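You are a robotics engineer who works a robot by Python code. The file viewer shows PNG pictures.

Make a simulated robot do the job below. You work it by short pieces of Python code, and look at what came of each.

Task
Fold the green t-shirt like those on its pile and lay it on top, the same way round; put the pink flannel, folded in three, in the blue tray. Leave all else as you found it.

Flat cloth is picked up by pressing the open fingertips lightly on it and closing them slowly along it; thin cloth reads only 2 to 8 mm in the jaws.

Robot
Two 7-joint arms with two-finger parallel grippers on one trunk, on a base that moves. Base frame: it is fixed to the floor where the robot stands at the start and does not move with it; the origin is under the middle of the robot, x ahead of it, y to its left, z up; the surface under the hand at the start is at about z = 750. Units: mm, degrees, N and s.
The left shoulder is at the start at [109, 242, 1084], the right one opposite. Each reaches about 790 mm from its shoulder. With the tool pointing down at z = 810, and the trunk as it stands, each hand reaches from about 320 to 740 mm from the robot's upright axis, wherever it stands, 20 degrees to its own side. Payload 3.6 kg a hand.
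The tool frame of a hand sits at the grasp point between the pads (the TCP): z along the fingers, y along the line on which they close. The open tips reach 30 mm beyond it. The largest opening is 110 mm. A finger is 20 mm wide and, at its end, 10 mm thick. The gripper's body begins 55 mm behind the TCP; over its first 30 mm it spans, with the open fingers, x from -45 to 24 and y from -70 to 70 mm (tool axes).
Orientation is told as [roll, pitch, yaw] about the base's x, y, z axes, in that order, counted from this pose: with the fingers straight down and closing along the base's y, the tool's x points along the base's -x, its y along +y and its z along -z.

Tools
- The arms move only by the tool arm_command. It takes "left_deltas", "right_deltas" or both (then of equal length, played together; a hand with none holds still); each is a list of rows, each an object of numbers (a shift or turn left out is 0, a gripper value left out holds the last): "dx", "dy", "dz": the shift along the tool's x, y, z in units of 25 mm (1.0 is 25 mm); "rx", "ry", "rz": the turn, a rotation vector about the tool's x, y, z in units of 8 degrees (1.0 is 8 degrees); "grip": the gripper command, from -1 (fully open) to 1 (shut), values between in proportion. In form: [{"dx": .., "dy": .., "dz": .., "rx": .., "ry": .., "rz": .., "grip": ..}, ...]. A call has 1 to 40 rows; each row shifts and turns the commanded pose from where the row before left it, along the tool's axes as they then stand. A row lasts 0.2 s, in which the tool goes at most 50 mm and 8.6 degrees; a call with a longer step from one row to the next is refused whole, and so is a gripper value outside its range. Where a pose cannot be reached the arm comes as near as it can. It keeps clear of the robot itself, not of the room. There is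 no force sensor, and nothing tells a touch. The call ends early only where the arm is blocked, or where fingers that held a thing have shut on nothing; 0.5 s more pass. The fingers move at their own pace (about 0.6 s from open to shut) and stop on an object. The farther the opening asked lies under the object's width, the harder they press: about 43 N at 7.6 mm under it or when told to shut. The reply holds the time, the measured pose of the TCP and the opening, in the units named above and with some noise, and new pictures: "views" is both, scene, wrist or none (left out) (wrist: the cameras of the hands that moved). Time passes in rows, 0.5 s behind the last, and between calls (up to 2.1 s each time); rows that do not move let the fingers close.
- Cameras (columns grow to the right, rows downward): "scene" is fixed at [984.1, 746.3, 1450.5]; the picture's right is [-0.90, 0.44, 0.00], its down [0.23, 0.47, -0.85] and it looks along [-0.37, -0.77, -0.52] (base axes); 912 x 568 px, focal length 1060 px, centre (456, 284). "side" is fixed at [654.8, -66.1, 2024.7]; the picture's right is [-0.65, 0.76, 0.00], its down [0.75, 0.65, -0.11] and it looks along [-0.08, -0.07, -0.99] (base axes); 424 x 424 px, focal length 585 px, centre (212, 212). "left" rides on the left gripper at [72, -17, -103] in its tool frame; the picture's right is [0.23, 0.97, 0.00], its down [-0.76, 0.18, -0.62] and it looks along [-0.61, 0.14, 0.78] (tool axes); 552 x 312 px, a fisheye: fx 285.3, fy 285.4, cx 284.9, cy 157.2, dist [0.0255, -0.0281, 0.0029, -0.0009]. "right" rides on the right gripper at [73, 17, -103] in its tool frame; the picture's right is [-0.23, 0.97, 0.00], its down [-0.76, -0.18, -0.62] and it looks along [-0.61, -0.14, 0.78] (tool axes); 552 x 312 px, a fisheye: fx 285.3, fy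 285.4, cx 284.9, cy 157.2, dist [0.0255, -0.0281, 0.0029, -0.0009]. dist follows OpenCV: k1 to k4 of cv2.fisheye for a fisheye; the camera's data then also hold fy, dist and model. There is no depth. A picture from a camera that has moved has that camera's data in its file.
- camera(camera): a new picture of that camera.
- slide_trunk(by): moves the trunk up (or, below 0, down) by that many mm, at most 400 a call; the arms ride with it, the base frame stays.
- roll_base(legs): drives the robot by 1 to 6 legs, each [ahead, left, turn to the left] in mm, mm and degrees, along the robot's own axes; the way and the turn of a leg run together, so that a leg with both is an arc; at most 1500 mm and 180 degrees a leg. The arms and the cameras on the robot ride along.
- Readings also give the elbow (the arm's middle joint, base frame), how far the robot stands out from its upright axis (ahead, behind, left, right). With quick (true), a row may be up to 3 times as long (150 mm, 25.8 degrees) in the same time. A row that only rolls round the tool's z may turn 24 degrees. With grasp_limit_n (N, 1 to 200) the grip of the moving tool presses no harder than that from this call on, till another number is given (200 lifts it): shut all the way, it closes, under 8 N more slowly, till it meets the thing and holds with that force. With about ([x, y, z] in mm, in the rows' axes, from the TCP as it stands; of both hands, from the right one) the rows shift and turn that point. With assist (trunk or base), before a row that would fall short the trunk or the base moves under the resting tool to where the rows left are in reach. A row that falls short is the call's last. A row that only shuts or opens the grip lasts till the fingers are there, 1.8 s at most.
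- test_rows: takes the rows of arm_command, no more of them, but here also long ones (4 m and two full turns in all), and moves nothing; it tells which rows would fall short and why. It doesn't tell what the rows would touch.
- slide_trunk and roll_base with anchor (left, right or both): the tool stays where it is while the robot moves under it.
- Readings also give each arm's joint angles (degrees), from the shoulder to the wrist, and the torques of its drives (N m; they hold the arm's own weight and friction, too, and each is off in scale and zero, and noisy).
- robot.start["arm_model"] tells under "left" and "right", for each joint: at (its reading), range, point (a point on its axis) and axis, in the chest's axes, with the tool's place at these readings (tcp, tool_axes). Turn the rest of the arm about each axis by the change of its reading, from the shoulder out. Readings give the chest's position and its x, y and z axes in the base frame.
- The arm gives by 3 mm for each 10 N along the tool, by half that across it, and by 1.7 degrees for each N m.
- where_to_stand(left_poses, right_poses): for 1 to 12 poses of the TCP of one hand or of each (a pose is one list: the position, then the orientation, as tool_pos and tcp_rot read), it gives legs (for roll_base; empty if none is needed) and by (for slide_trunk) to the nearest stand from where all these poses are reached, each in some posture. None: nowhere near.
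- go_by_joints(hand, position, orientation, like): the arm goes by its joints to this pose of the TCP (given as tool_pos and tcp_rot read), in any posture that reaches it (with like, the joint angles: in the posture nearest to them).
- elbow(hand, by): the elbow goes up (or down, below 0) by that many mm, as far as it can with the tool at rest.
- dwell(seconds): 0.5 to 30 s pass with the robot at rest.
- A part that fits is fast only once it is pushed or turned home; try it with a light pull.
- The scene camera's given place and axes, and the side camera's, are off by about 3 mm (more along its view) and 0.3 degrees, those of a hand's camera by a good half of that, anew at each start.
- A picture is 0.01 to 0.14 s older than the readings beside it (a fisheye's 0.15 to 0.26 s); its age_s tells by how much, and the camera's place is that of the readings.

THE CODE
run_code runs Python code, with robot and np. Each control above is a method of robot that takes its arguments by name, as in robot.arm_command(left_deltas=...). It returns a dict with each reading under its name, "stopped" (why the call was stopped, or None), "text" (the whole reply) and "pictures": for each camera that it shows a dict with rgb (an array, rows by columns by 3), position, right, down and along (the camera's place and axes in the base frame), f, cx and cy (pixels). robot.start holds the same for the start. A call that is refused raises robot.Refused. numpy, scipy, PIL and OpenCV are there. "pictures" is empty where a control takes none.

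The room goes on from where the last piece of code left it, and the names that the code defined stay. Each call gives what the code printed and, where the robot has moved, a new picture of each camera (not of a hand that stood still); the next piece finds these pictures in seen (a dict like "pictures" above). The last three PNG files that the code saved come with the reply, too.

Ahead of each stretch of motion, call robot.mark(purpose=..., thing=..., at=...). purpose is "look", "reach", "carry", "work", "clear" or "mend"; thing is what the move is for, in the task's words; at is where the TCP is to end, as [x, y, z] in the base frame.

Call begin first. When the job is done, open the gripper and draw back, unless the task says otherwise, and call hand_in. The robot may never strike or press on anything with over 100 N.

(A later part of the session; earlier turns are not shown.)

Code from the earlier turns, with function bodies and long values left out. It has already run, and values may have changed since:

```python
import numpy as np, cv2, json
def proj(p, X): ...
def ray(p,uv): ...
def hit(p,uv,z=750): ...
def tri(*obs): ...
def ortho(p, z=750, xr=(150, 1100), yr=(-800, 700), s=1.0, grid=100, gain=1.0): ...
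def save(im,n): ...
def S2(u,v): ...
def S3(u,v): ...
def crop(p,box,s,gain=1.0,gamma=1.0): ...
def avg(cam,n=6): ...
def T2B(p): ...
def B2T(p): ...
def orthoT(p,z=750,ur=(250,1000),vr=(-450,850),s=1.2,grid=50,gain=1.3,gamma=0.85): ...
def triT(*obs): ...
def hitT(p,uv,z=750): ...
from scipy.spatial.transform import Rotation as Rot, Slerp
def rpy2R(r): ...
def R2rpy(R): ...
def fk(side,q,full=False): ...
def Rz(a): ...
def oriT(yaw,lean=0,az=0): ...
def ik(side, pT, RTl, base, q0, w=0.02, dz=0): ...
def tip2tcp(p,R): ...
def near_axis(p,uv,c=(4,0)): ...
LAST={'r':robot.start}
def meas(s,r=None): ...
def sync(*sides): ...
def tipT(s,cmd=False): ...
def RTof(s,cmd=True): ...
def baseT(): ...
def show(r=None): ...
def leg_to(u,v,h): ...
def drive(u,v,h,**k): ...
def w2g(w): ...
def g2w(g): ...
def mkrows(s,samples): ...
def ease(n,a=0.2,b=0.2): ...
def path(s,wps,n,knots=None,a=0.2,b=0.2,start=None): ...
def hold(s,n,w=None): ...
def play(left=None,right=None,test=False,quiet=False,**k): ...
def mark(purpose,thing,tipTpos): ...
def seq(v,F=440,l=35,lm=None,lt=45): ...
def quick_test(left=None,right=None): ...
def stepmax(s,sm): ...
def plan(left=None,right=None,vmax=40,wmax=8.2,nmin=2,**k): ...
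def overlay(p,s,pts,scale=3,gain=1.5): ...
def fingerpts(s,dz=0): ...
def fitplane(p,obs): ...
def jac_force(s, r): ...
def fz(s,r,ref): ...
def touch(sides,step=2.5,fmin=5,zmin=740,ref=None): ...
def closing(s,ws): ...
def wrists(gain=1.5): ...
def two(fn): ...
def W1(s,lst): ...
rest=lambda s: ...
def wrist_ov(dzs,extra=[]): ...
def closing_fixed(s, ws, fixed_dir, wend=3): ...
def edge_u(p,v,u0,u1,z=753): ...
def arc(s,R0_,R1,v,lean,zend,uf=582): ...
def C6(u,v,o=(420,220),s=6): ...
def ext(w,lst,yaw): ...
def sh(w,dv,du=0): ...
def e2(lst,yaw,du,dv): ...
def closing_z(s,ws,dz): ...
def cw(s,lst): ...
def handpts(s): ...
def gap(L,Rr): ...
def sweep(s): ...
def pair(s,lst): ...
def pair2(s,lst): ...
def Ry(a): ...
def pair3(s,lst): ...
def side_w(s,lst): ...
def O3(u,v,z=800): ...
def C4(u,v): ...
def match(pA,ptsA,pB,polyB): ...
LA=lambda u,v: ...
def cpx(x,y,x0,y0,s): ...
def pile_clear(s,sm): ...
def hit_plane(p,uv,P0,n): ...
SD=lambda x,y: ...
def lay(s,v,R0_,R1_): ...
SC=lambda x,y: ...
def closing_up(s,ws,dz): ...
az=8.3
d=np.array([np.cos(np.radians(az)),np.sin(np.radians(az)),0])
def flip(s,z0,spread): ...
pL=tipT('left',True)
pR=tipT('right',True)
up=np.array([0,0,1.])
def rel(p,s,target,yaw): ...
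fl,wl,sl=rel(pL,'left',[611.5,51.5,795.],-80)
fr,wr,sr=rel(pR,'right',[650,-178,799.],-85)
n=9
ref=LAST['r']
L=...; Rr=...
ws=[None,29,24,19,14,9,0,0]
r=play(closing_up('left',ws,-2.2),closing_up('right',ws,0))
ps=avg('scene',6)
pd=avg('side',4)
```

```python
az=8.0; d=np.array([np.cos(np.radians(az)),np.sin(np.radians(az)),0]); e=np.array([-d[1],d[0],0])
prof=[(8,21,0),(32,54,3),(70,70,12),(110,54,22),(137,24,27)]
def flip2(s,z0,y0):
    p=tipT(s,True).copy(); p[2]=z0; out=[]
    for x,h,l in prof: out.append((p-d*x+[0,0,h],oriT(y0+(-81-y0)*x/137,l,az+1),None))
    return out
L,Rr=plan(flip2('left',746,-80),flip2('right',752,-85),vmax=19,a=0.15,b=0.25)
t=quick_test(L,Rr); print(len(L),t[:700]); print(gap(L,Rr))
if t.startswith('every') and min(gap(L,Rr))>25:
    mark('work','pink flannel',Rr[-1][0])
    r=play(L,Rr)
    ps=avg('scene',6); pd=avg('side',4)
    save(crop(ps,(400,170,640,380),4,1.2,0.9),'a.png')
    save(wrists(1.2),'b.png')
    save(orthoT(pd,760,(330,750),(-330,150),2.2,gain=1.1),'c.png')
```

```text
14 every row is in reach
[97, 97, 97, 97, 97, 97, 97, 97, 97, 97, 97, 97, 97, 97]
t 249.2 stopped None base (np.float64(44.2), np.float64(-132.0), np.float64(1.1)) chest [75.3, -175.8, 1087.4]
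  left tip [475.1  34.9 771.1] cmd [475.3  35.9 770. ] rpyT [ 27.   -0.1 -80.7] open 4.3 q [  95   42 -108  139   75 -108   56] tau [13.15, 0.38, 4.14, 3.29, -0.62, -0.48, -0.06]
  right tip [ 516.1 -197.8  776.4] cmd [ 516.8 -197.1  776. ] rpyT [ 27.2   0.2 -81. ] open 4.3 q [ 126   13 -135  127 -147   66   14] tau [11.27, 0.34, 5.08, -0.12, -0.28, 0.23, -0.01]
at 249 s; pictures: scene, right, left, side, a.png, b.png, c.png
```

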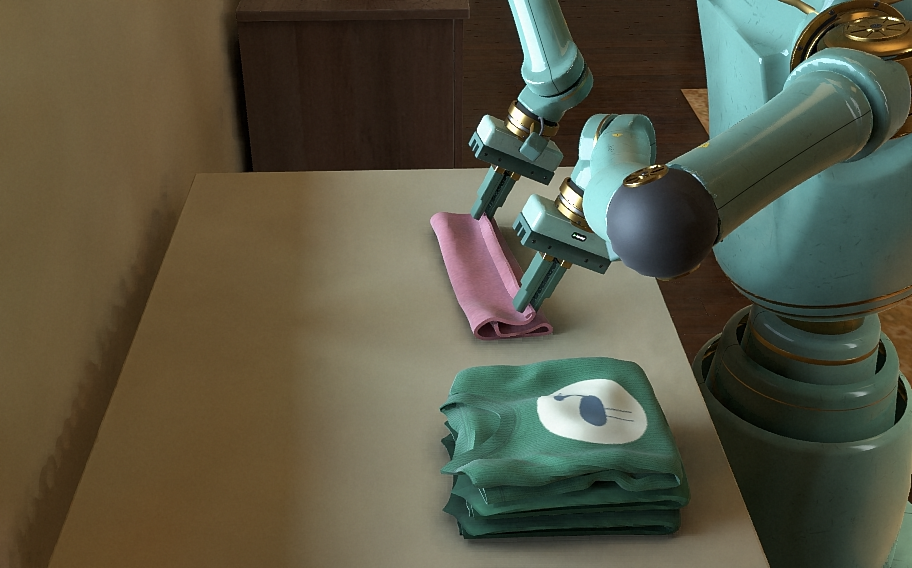

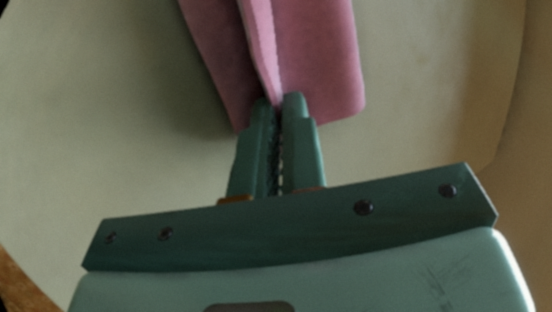

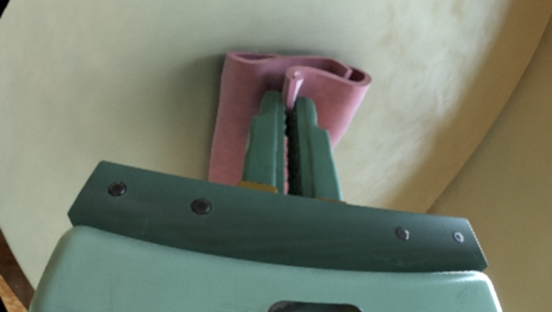

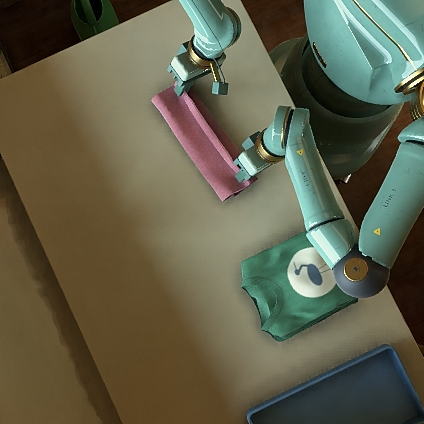

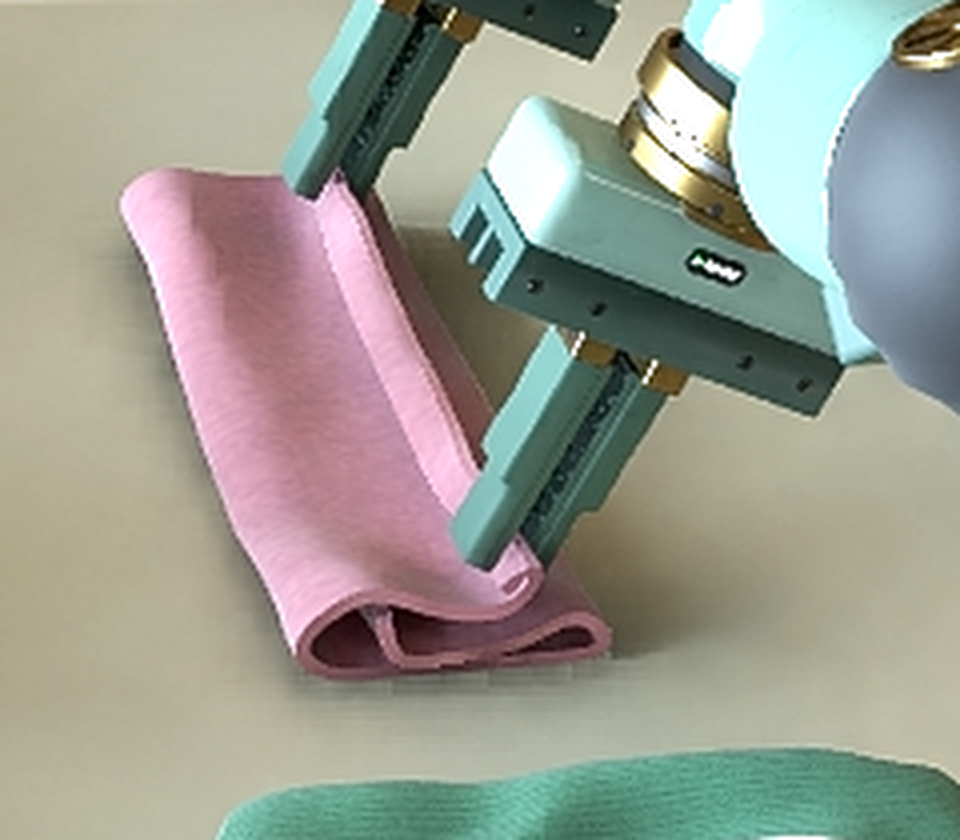

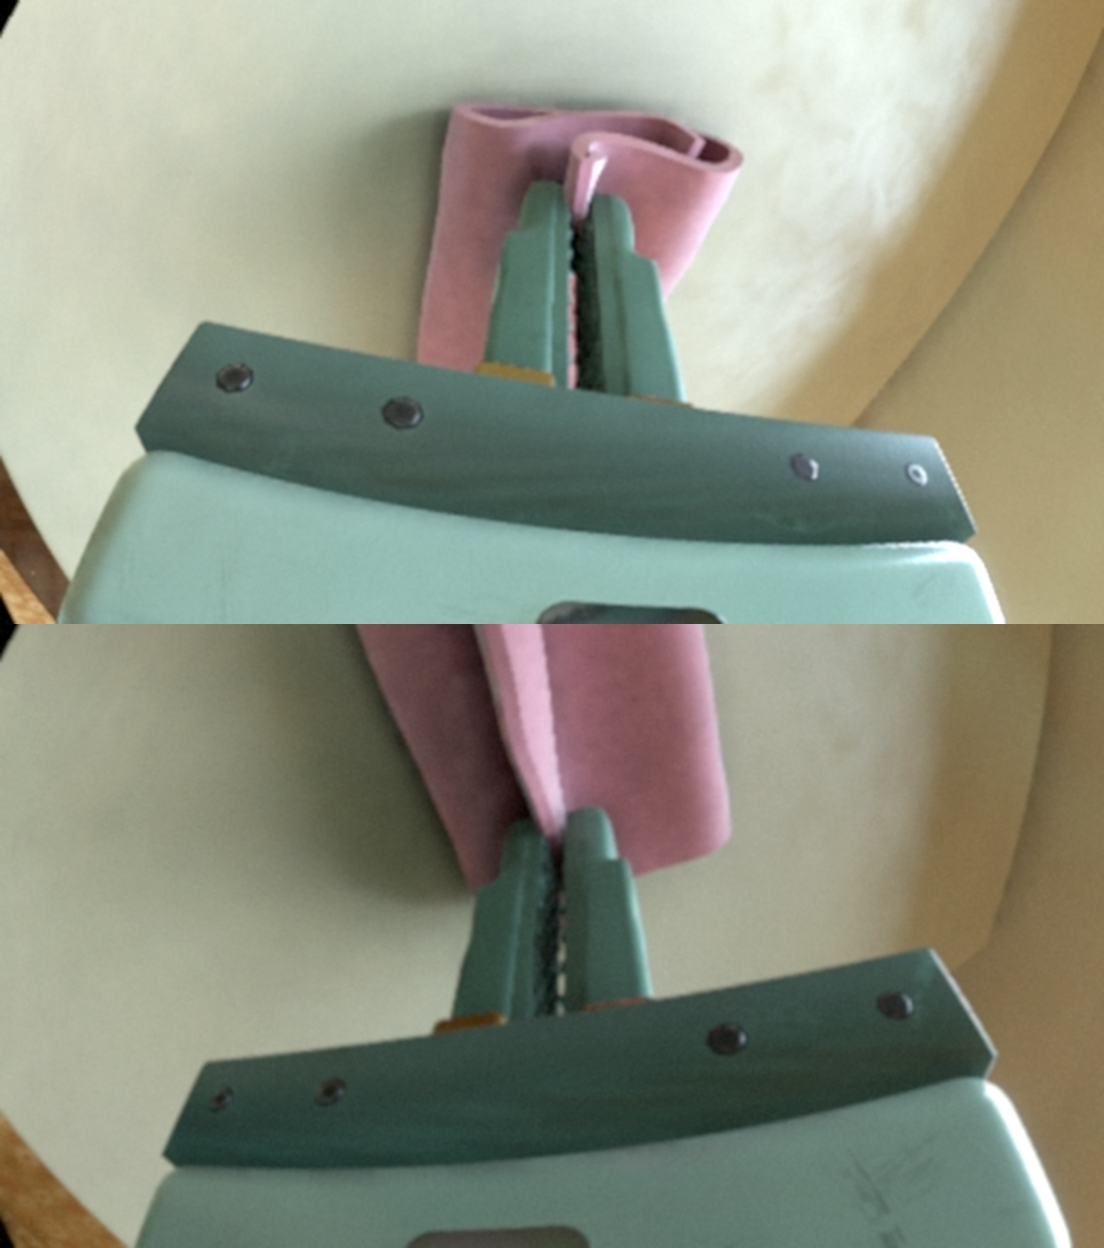

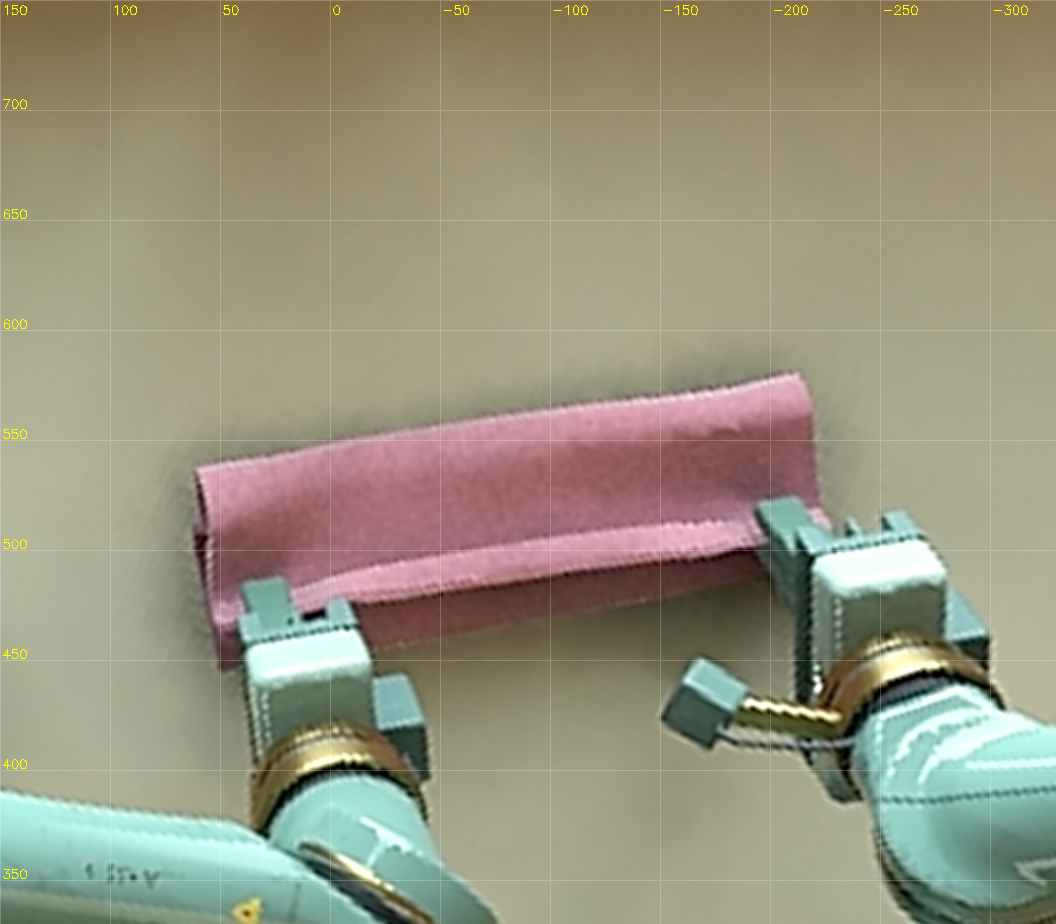

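```python
pL=tipT('left',True); pR=tipT('right',True)
RL=oriT(-172,7,278); RR=oriT(-172,7,98)
def rel2(p,s,target,Rt):
    R27=RTof(s)
    first=[(p+up*1-d*2,R27,12),(p+up*3-d*8,oriT(-81,24,9),22),(p+up*7-d*20,oriT(-81,17,9),24)]
    wps=[(p-d*24+up*28,oriT(-92,9,9),28),(np.array(target)-d*18+up*9,Slerp([0,1],Rot.from_matrix([oriT(-92,9,9),Rt]))(0.55).as_matrix(),36),(np.array(target),Rt,44)]
    return first,wps,first[-1]
fl,wl,sl=rel2(pL,'left',[494.5,38,800.],RL); fr,wr,sr=rel2(pR,'right',[534.5,-201,805.],RR)
n=13; kn=[0,0.2,0.62,1]
L=fl+path('left',wl,n,knots=kn,a=0.0001,b=0.12,start=sl); Rr=fr+path('right',wr,n,knots=kn,a=0.0001,b=0.12,start=sr)
t=quick_test(L,Rr); print(stepmax('left',L),stepmax('right',Rr),t[:400],gap(L,Rr))
if t.startswith('every') and min(gap(L,Rr))>25 and max(stepmax('left',L)[1],stepmax('right',Rr)[1])<8.58:
    mark('reach','pink flannel',[534.5,-201,757])
    r=play(L,Rr)
    ps=avg('scene',6); pd=avg('side',4)
    save(crop(ps,(400,170,640,380),4,1.2,0.9),'a.png')
    save(wrist_ov({'left':-(tipT('left')[2]-753),'right':-(tipT('right')[2]-758)}),'b.png')
    save(orthoT(pd,762,(330,750),(-330,150),2.2,gain=1.1),'c.png')
```

```text
(np.float64(10.820867055158528), np.float64(8.425261485483874)) (np.float64(10.902223643630355), np.float64(8.537474110693534)) every row is in reach [97, 97, 97, 95, 93, 88, 85, 91, 106, 107, 102, 103, 110, 120, 125, 126]
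t 253.0 stopped None base (np.float64(44.2), np.float64(-132.0), np.float64(1.1)) chest [74.9, -175.8, 1088.0]
  left tip [495.   36.4 800.7] cmd [494.5  38.  800. ] rpyT [   7.    0. -172.] open 44.2 q [ 92  48 -88 121 110 -97 -71] tau [14.03, 0.67, 5.71, 2.22, -0.24, 0.17, -0.11]
  right tip [ 534.1 -202.1  805.6] cmd [ 534.5 -201.   805. ] rpyT [-7.20e+00  1.00e-01 -1.72e+02] open 44.2 q [ 120   25 -120  106  -98   67   49] tau [12.56, 0.11, 7.62, -0.83, -0.14, -0.06, 0.0]
at 253 s; pictures: scene, right, left, side, a.png, b.png, c.png
```

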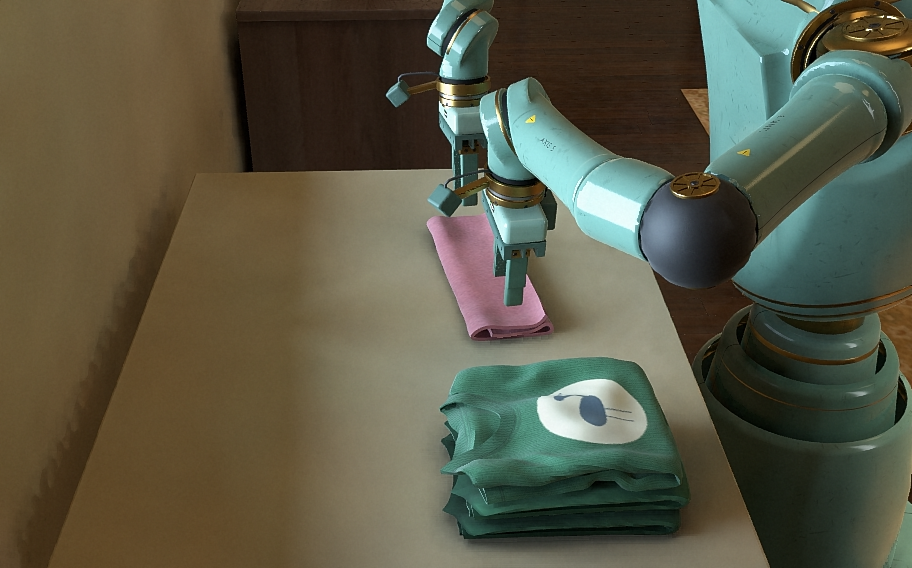

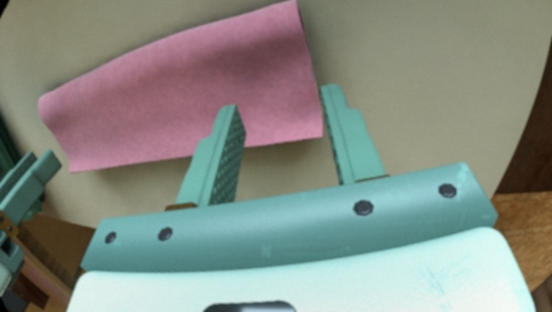

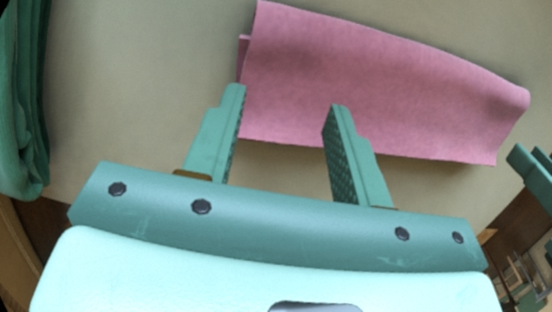

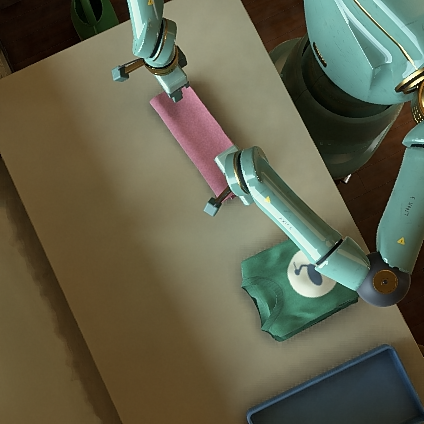

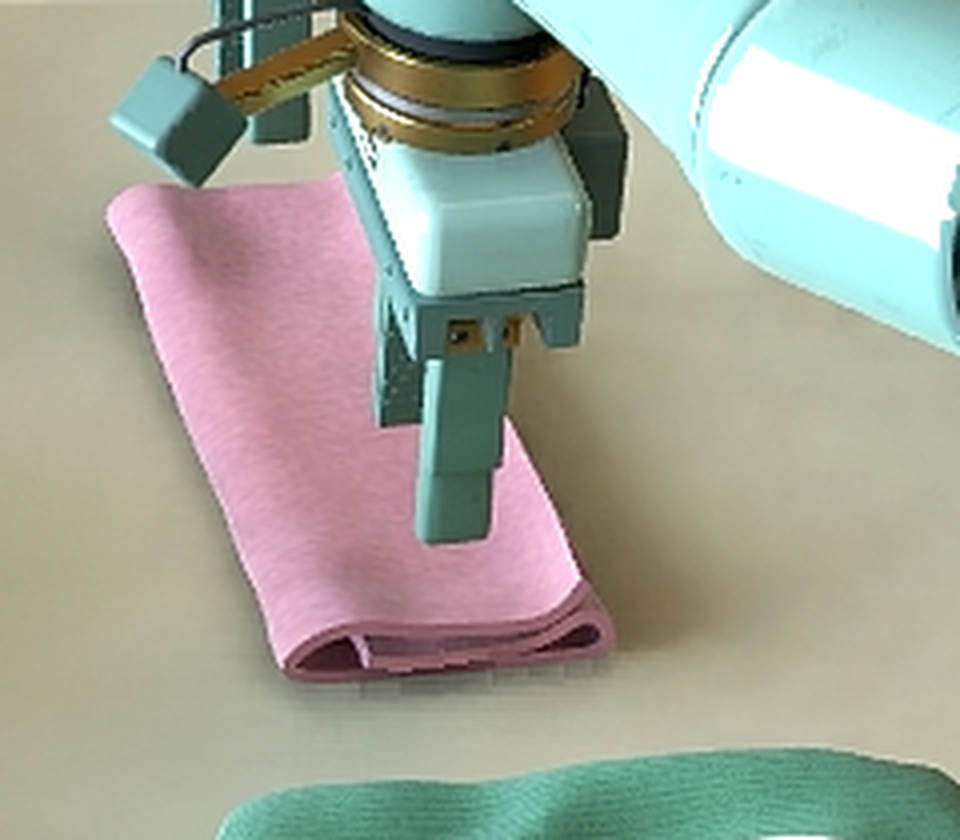

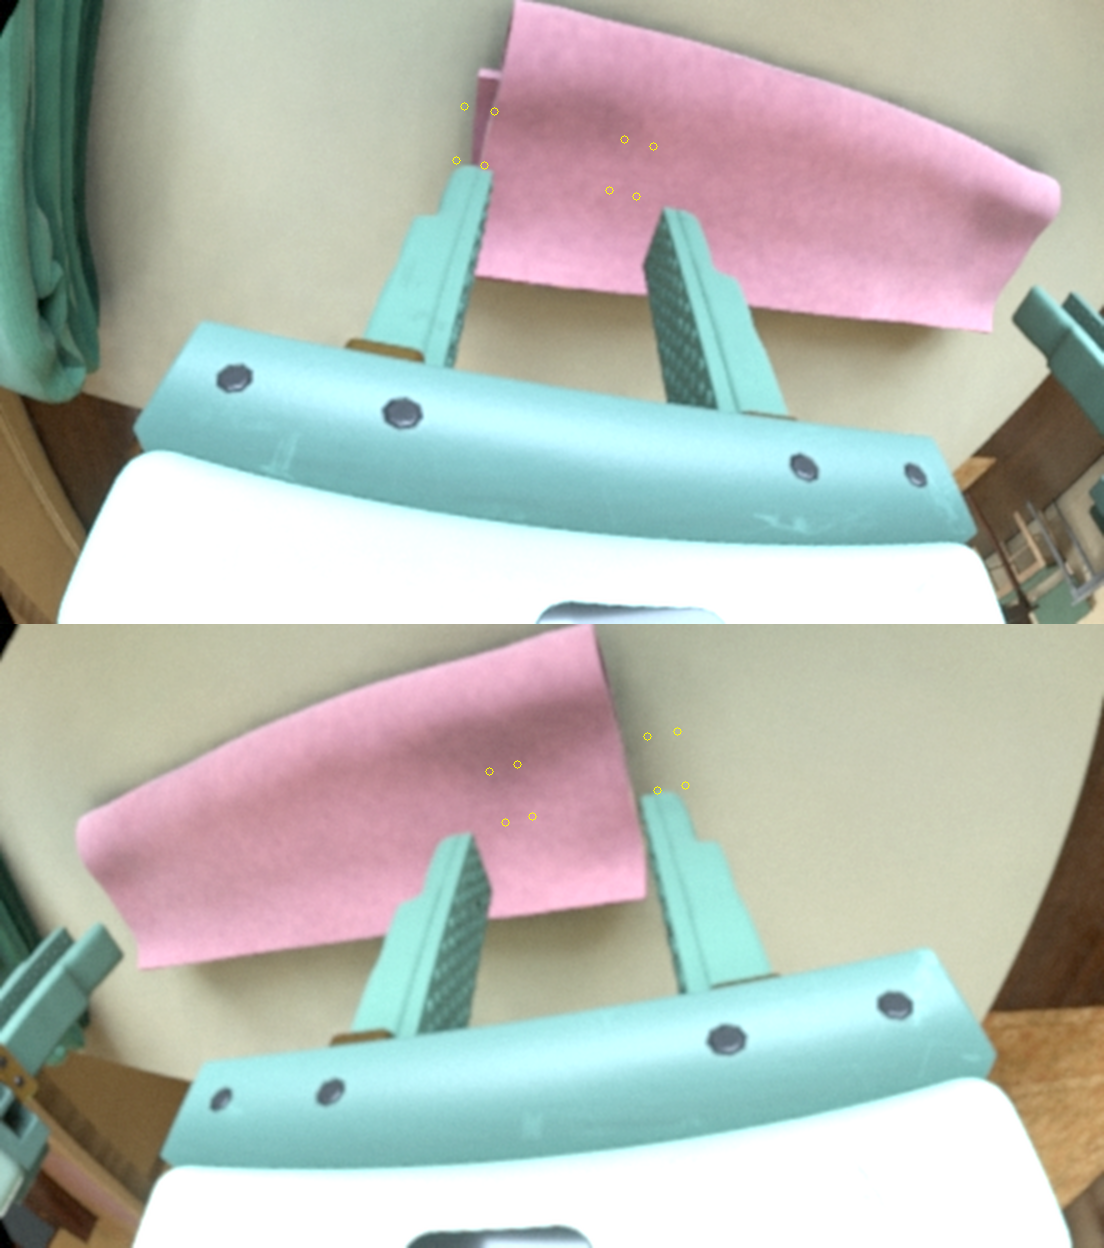

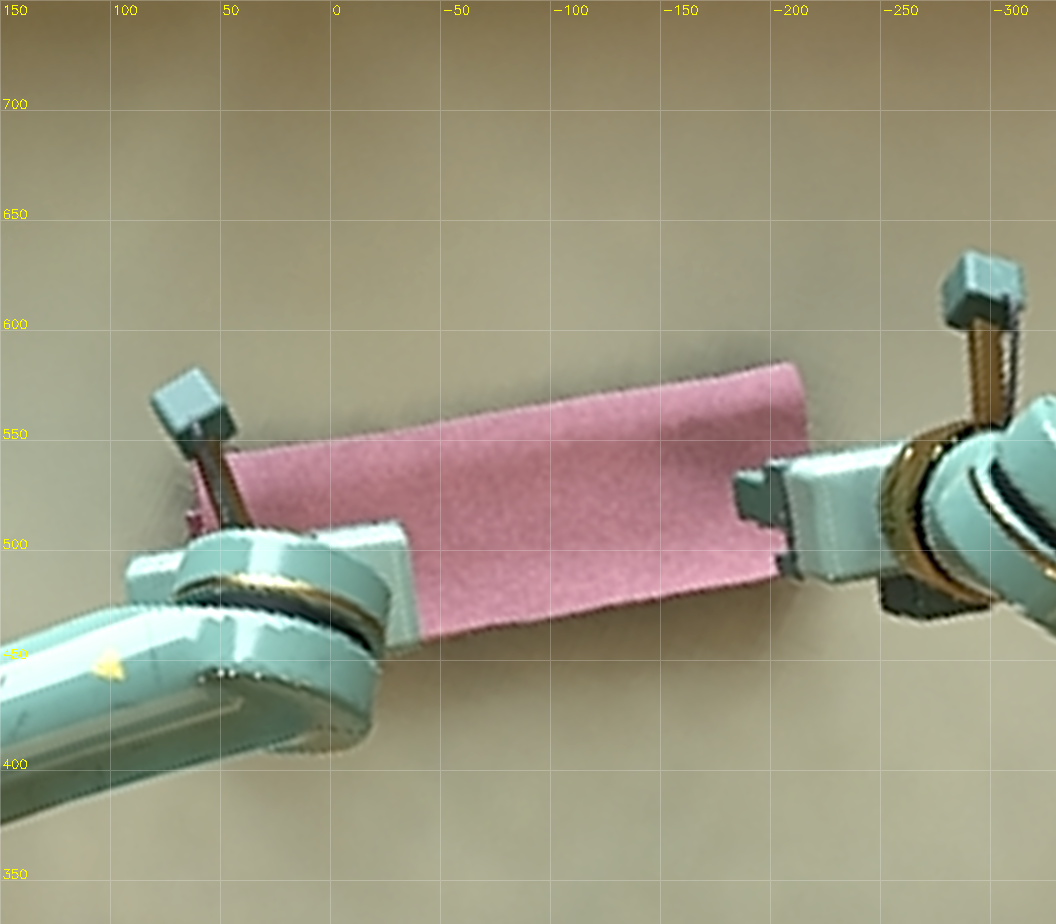

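```python
ref=LAST['r']
L,Rr=plan([(np.array([493,47,782.]),RL,None),(np.array([492.5,47.5,751.]),RL,None)],[(np.array([534.5,-199.5,786.]),RR,None),(np.array([534.5,-199,755.5]),RR,None)],vmax=14,a=0.1,b=0.55)
r=play(L,Rr)
print([round(fz(s,r,ref),1) for s in ('left','right')])
ps=avg('scene',6)
save(crop(ps,(420,190,600,360),5,1.2,0.9),'a.png')
save(wrist_ov({'left':0,'right':0}),'b.png')
```

```text
t 254.2 stopped None base (np.float64(44.2), np.float64(-132.0), np.float64(1.1)) chest [74.3, -175.4, 1088.2]
  left tip [492.4  46.  752.8] cmd [492.5  47.5 751. ] rpyT [   7.1    0.  -171.9] open 44.2 q [ 85  49 -89 119 101 -92 -75] tau [13.09, 2.27, 4.93, 2.84, -0.22, 0.12, -0.07]
  right tip [ 534.1 -199.8  757.9] cmd [ 534.5 -199.   755.5] rpyT [  -7.3    0.2 -171.9] open 44.2 q [ 114   23 -122  104 -102   63   52] tau [10.89, 0.02, 6.36, -0.33, -0.16, -0.11, 0.05]
[2.5, 4.4]
at 254 s; pictures: scene, right, left, side, a.png, b.png
```

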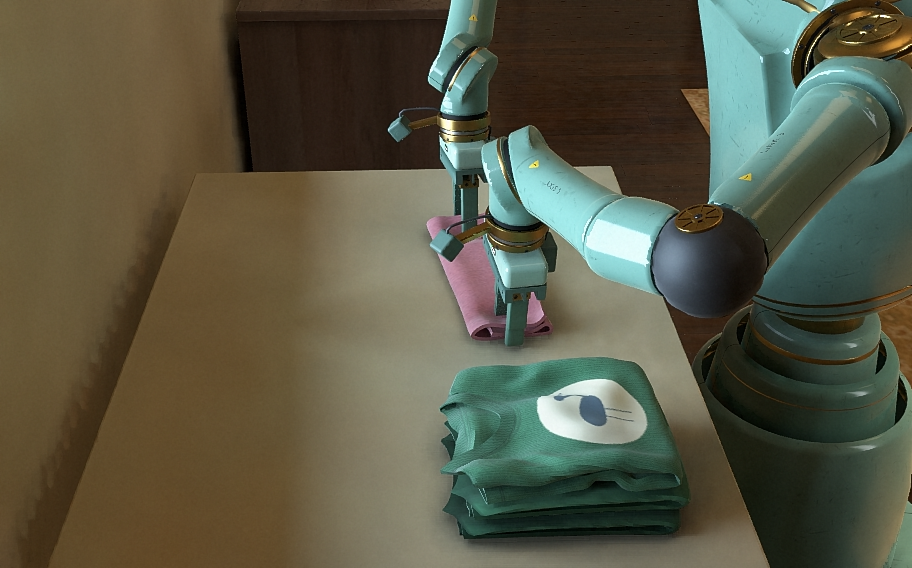

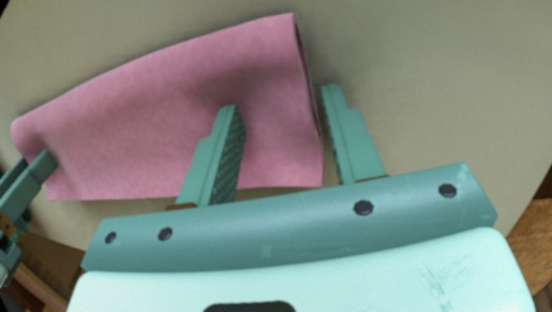

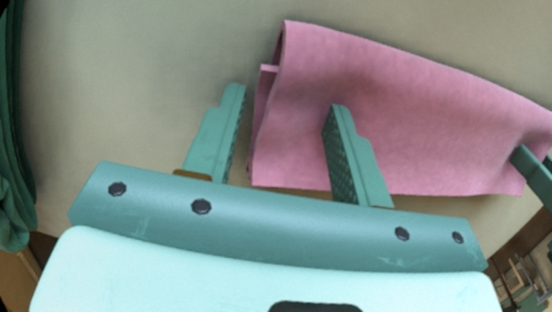

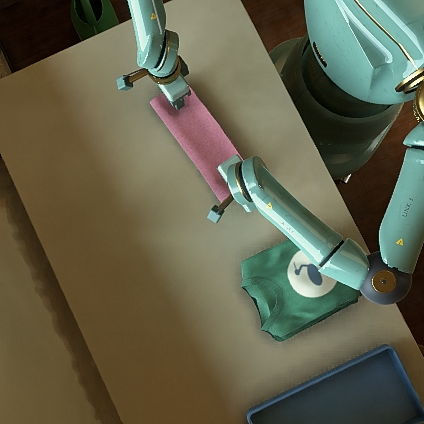

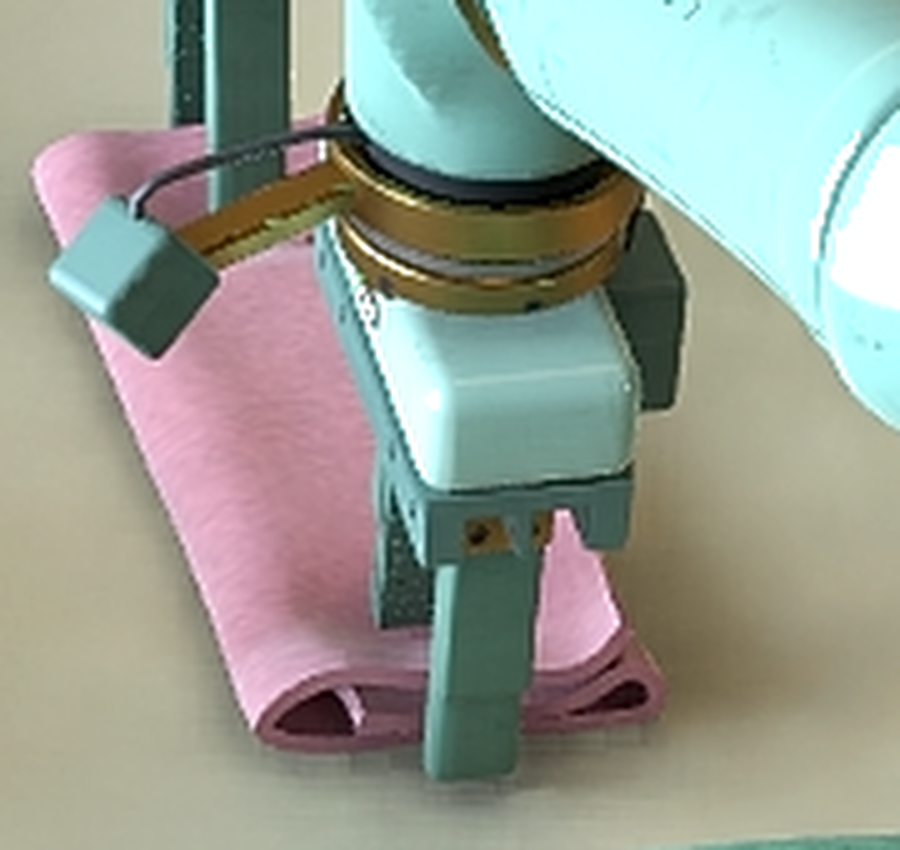

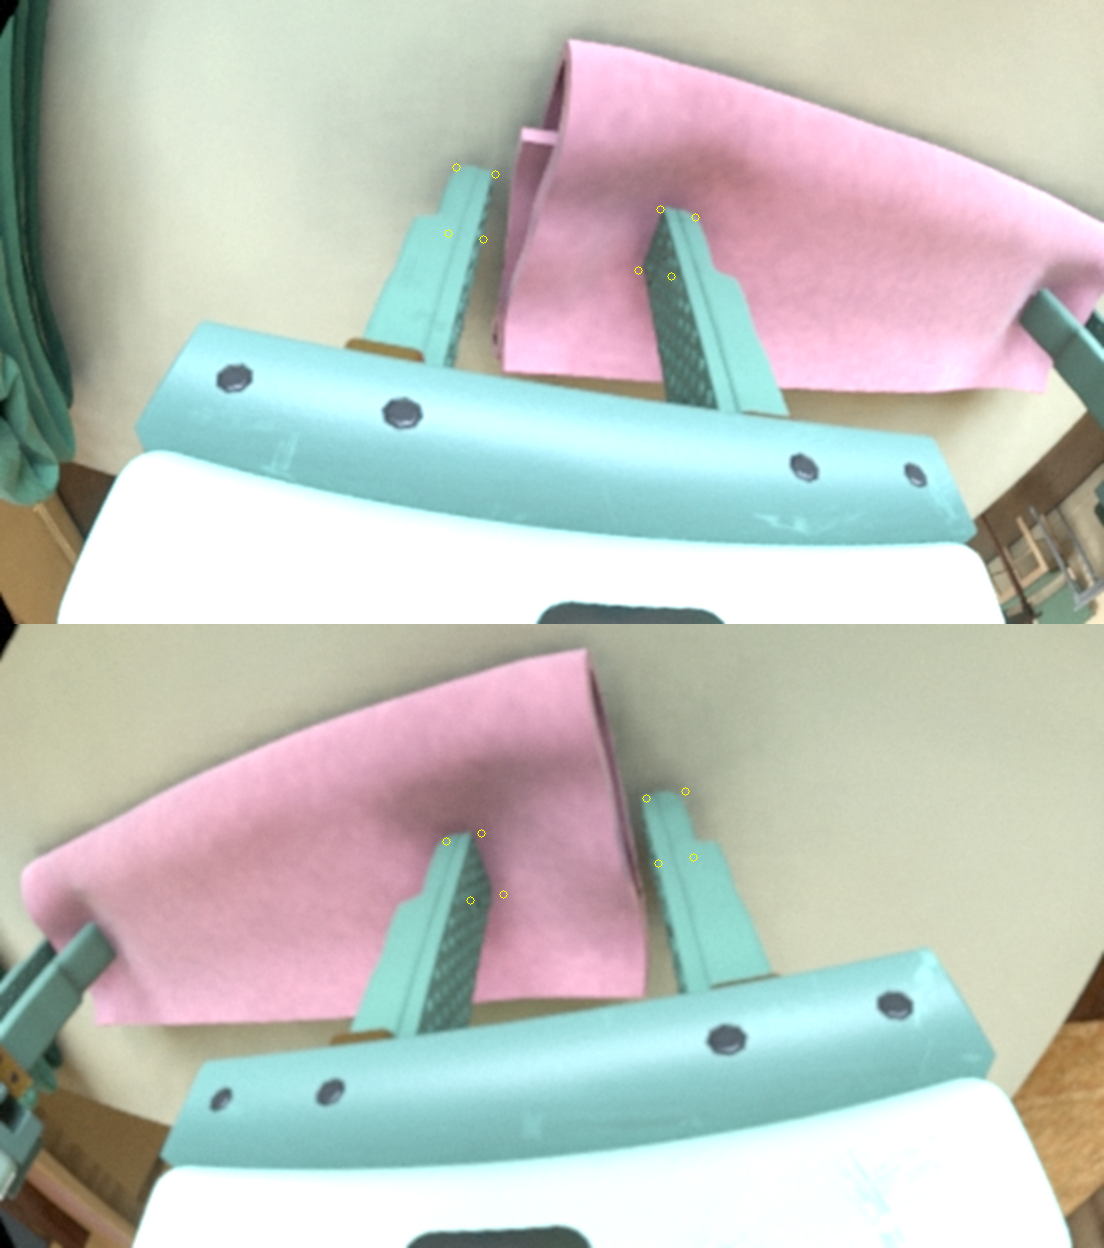

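```python
def endpinch(s,out,azl,zin):
    p=tipT(s,True); th0=np.radians(7); w0=44
    inner=p-out*(w0/2*np.cos(th0)); inner[2]=zin
    ws=[44,38,32,26,20,15,13,13,13,13]; cmdw=[None,None,38,32,26,20,15,0,0,0]; rows=[]
    for w,c in zip(ws,cmdw):
        th=min(np.degrees(np.arcsin(7.8/(w+10))),15)
        q=inner+out*((w0-w)*0.08)+(out*np.cos(np.radians(th))-up*np.sin(np.radians(th)))*w/2
        rows.append((q,oriT(-172,th,azl),c))
    return rows
L=endpinch('left',e,278,751.5); Rr=endpinch('right',-e,98,756.8)
for a in L: print(a[0].round(1),a[2])
t=quick_test(L,Rr); print(t[:300],gap(L,Rr))
if t.startswith('every'):
    r=play(L,Rr,grasp_limit_n=14)
    print([round(fz(s,r,ref),1) for s in ('left','right')])
    ps=avg('scene',6); pd=avg('side',4)
    save(crop(ps,(420,190,600,360),5,1.2,0.9),'a.png')
    save(wrists(1.1),'b.png')
    save(orthoT(pd,762,(400,650),(-300,130),2.5,gain=1.1),'c.png')
```

```text
[492.5  47.4 748.3] None
[492.9  44.9 748.4] None
[493.2  42.4 748.5] 38
[493.6  39.9 748.7] 32
[493.9  37.3 748.9] 26
[494.2  35.3 749.6] 20
[494.3  34.5 749.8] 15
[494.3  34.5 749.8] 0
[494.3  34.5 749.8] 0
[494.3  34.5 749.8] 0
every row is in reach [138, 136, 136, 137, 141, 137, 136, 136, 136, 136]
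t 258.0 stopped None base (np.float64(44.2), np.float64(-132.0), np.float64(1.1)) chest [74.2, -175.3, 1088.1]
  left tip [494.5  32.6 752.6] cmd [494.3  34.5 749.8] rpyT [  15.6    0.3 -172.2] open 14.9 q [ 81  52 -85 119  98 -83 -83] tau [11.2, 4.04, 3.37, 2.17, -0.3, -0.46, -0.04]
  right tip [ 532.  -185.6  758.4] cmd [ 532.7 -186.   755.1] rpyT [ -15.5    0.2 -171.8] open 15.5 q [ 110   27 -119  104  -99   58   49] tau [10.23, 0.88, 3.76, -0.64, -0.43, 0.38, -0.01]
[8.0, 8.6]
at 258 s; pictures: scene, right, left, side, a.png, b.png, c.png
```

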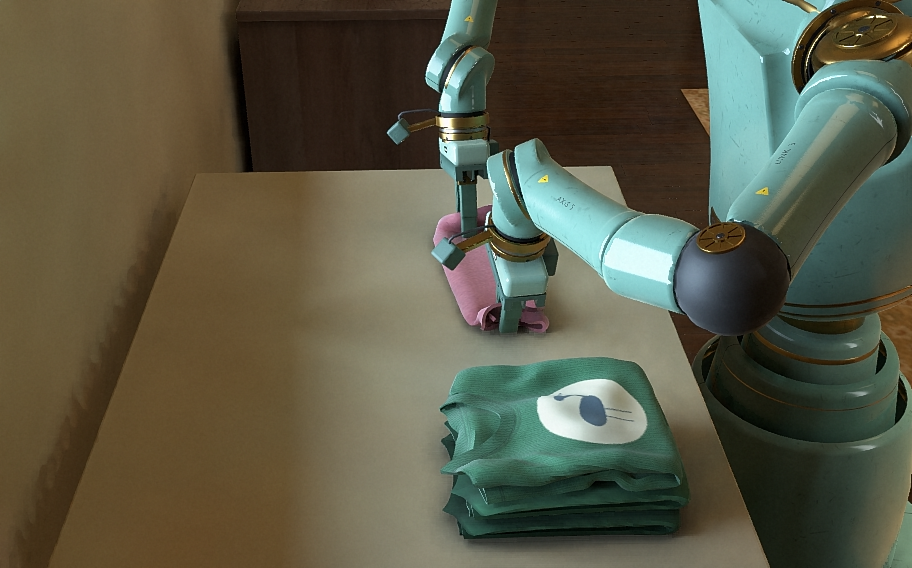

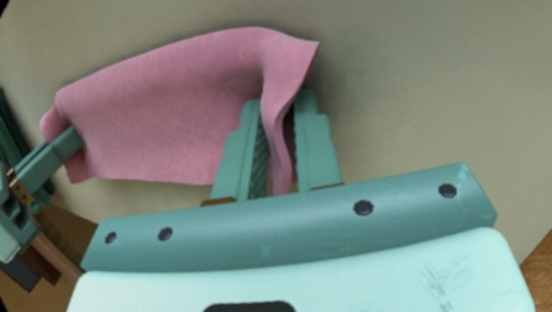

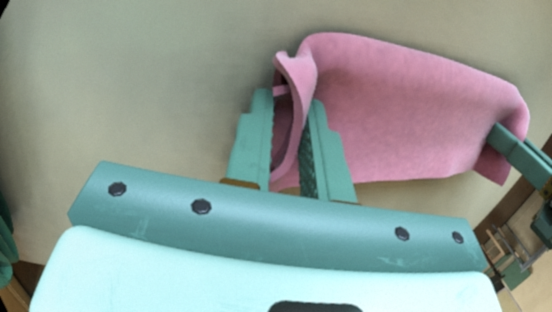

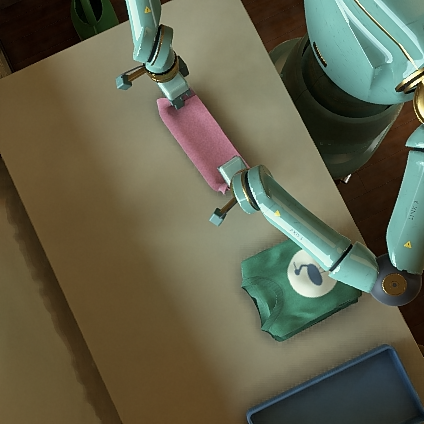

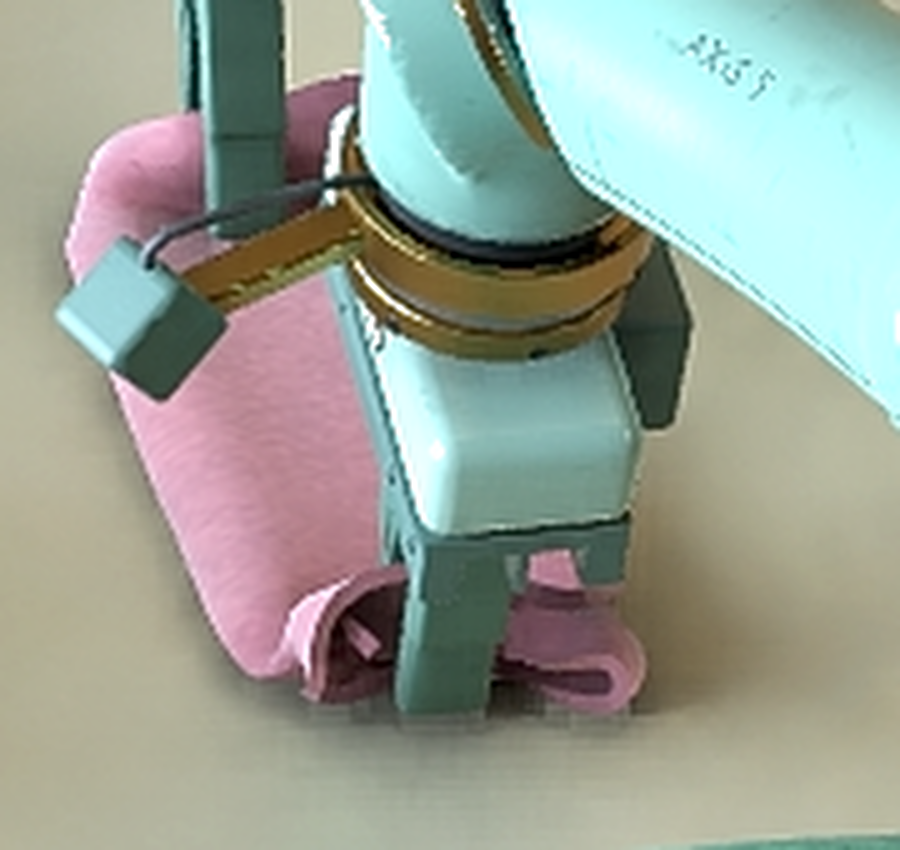

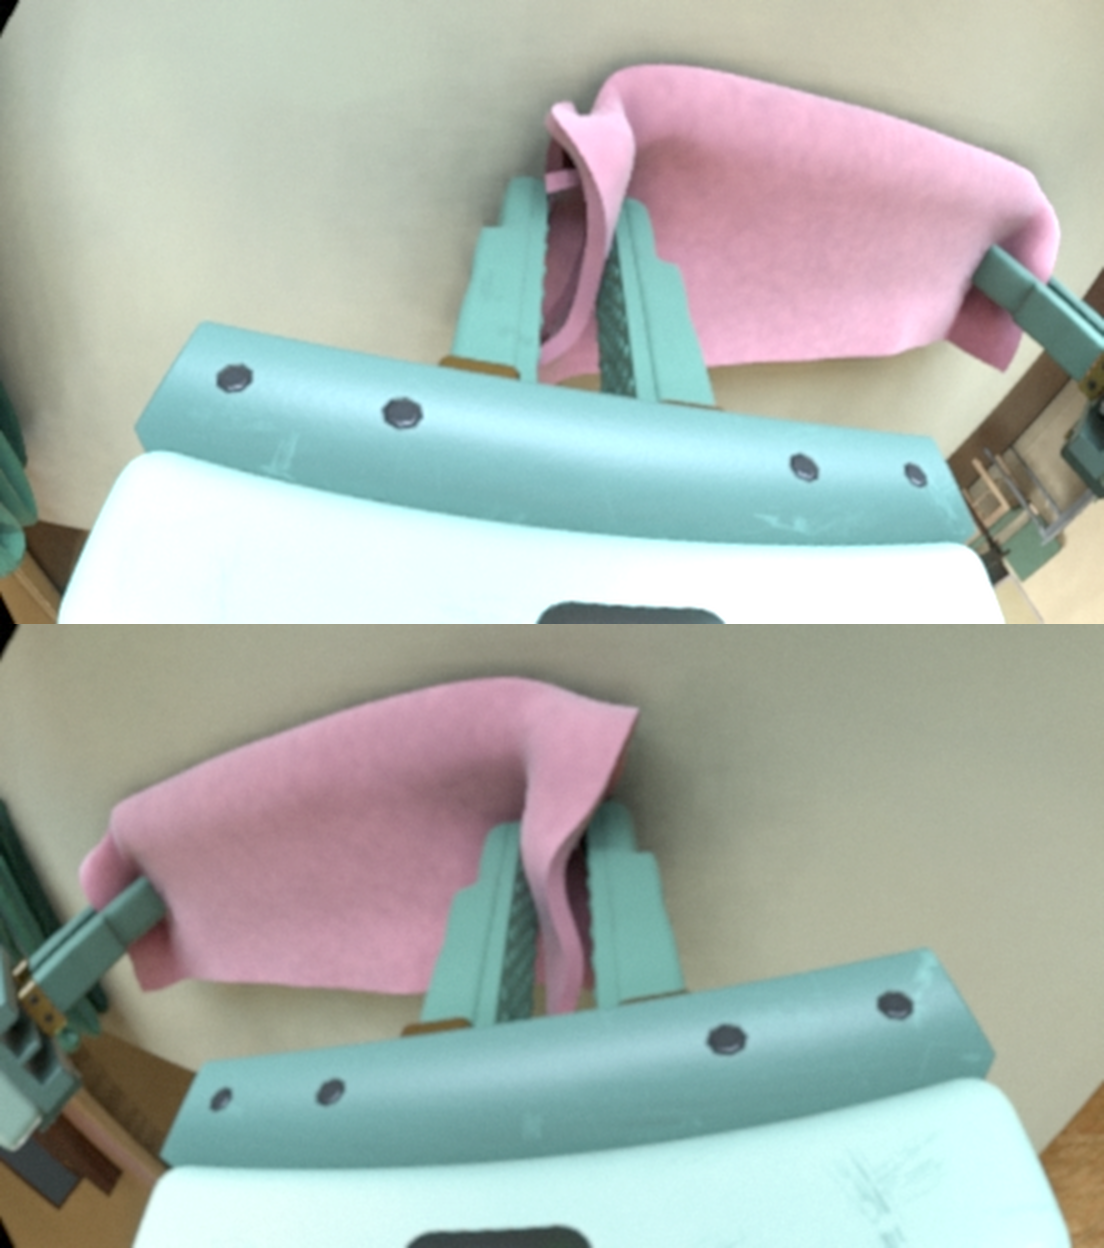

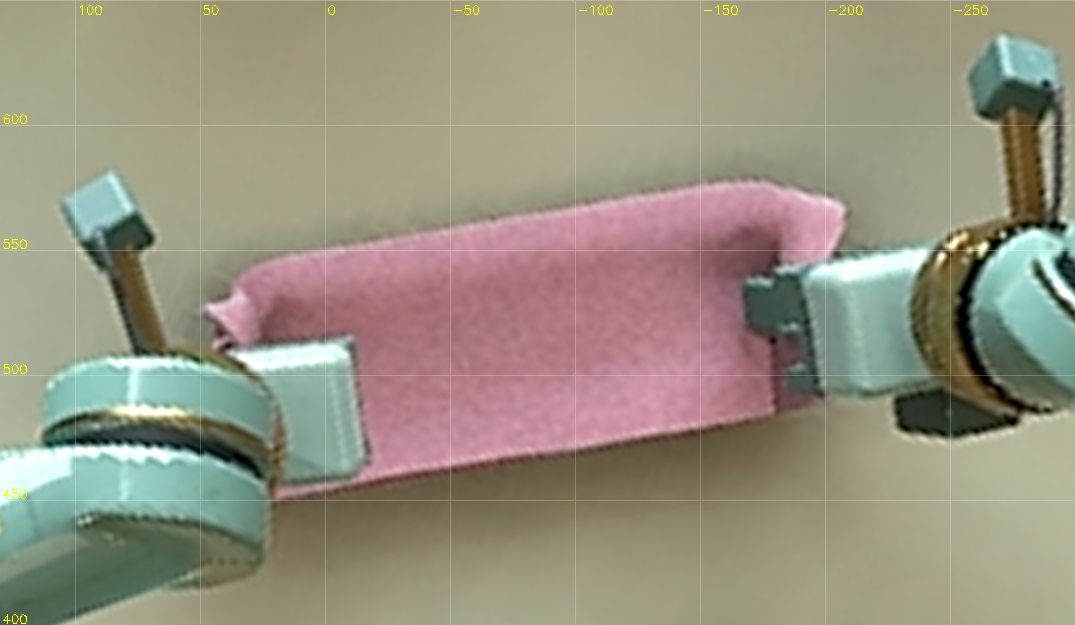

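```python
r=LAST['r']; print('elbows',B2T(np.array(r['left_elbow'])).round(),B2T(np.array(r['right_elbow'])).round())
save(crop(pd,(230,330,424,424),6,1.6,0.85),'a.png')
for z in (780,800,815):
    print(z,hitT(pd,(388,344),z),hitT(pd,(247,411),z),hitT(pd,(423,402),z))
for base in [(25,255,44),(20,255,48),(10,255,52)]:
  for lean in (0,8):
    for s,tip,azl in (('left',(407,588,757),0),('right',(629,588,762),180)):
        R=oriT(-90,lean,azl); q,er,pts=ik(s,np.array(tip)-30*R[:,2],R,base,r[s+'_joint angles'])
        print(base,lean,s,q.round(),round(er,1),'elbow',pts[3].round())
```

```text
elbows [345. 341. 999.] [ 452. -489. 1099.]
780 [359.1 485.1 780. ] [684.3 477.8 780. ] [349.1 621.  780. ]
800 [363.5 480.5 800. ] [683.3 473.3 800. ] [353.6 614.1 800. ]
815 [366.7 477.  815. ] [682.7 469.9 815. ] [356.9 609.  815. ]
(25, 255, 44) 0 left [ 95.   6. -97.  81. 111. -96. -28.] 0.0 elbow [ 153.  717. 1029.]
(25, 255, 44) 0 right [ 105.   13. -121.   47.  -91.   82.  -40.] 0.0 elbow [ 524.  335. 1075.]
(25, 255, 44) 8 left [ 91.  11. -94.  90. 100. -93. -25.] 0.0 elbow [ 129.  735. 1012.]
(25, 255, 44) 8 right [ 101.   10. -116.   31.  -88.   92.  -56.] 0.1 elbow [ 510.  351. 1052.]
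(20, 255, 48) 0 left [ 94.  -2. -96.  73. 111. -98. -32.] 0.0 elbow [ 143.  697. 1024.]
(20, 255, 48) 0 right [ 108.   21. -122.   55.  -91.   79.  -36.] 0.0 elbow [ 538.  333. 1085.]
(20, 255, 48) 8 left [ 91.   4. -93.  83. 101. -93. -29.] 0.0 elbow [ 119.  717. 1010.]
(20, 255, 48) 8 right [ 103.   19. -118.   43.  -87.   88.  -50.] 0.0 elbow [ 531.  343. 1065.]
(10, 255, 52) 0 left [ 92. -10. -94.  63. 111. -99. -38.] 0.0 elbow [ 132.  667. 1018.]
(10, 255, 52) 0 right [ 109.   29. -123.   60.  -91.   78.  -35.] 0.0 elbow [ 543.  334. 1091.]
(10, 255, 52) 8 left [ 90.  -4. -93.  74. 101. -93. -35.] 0.0 elbow [ 108.  692. 1008.]
(10, 255, 52) 8 right [ 105.   27. -119.   49.  -87.   86.  -48.] 0.0 elbow [ 538.  342. 1072.]
at 258 s; pictures: a.png
```

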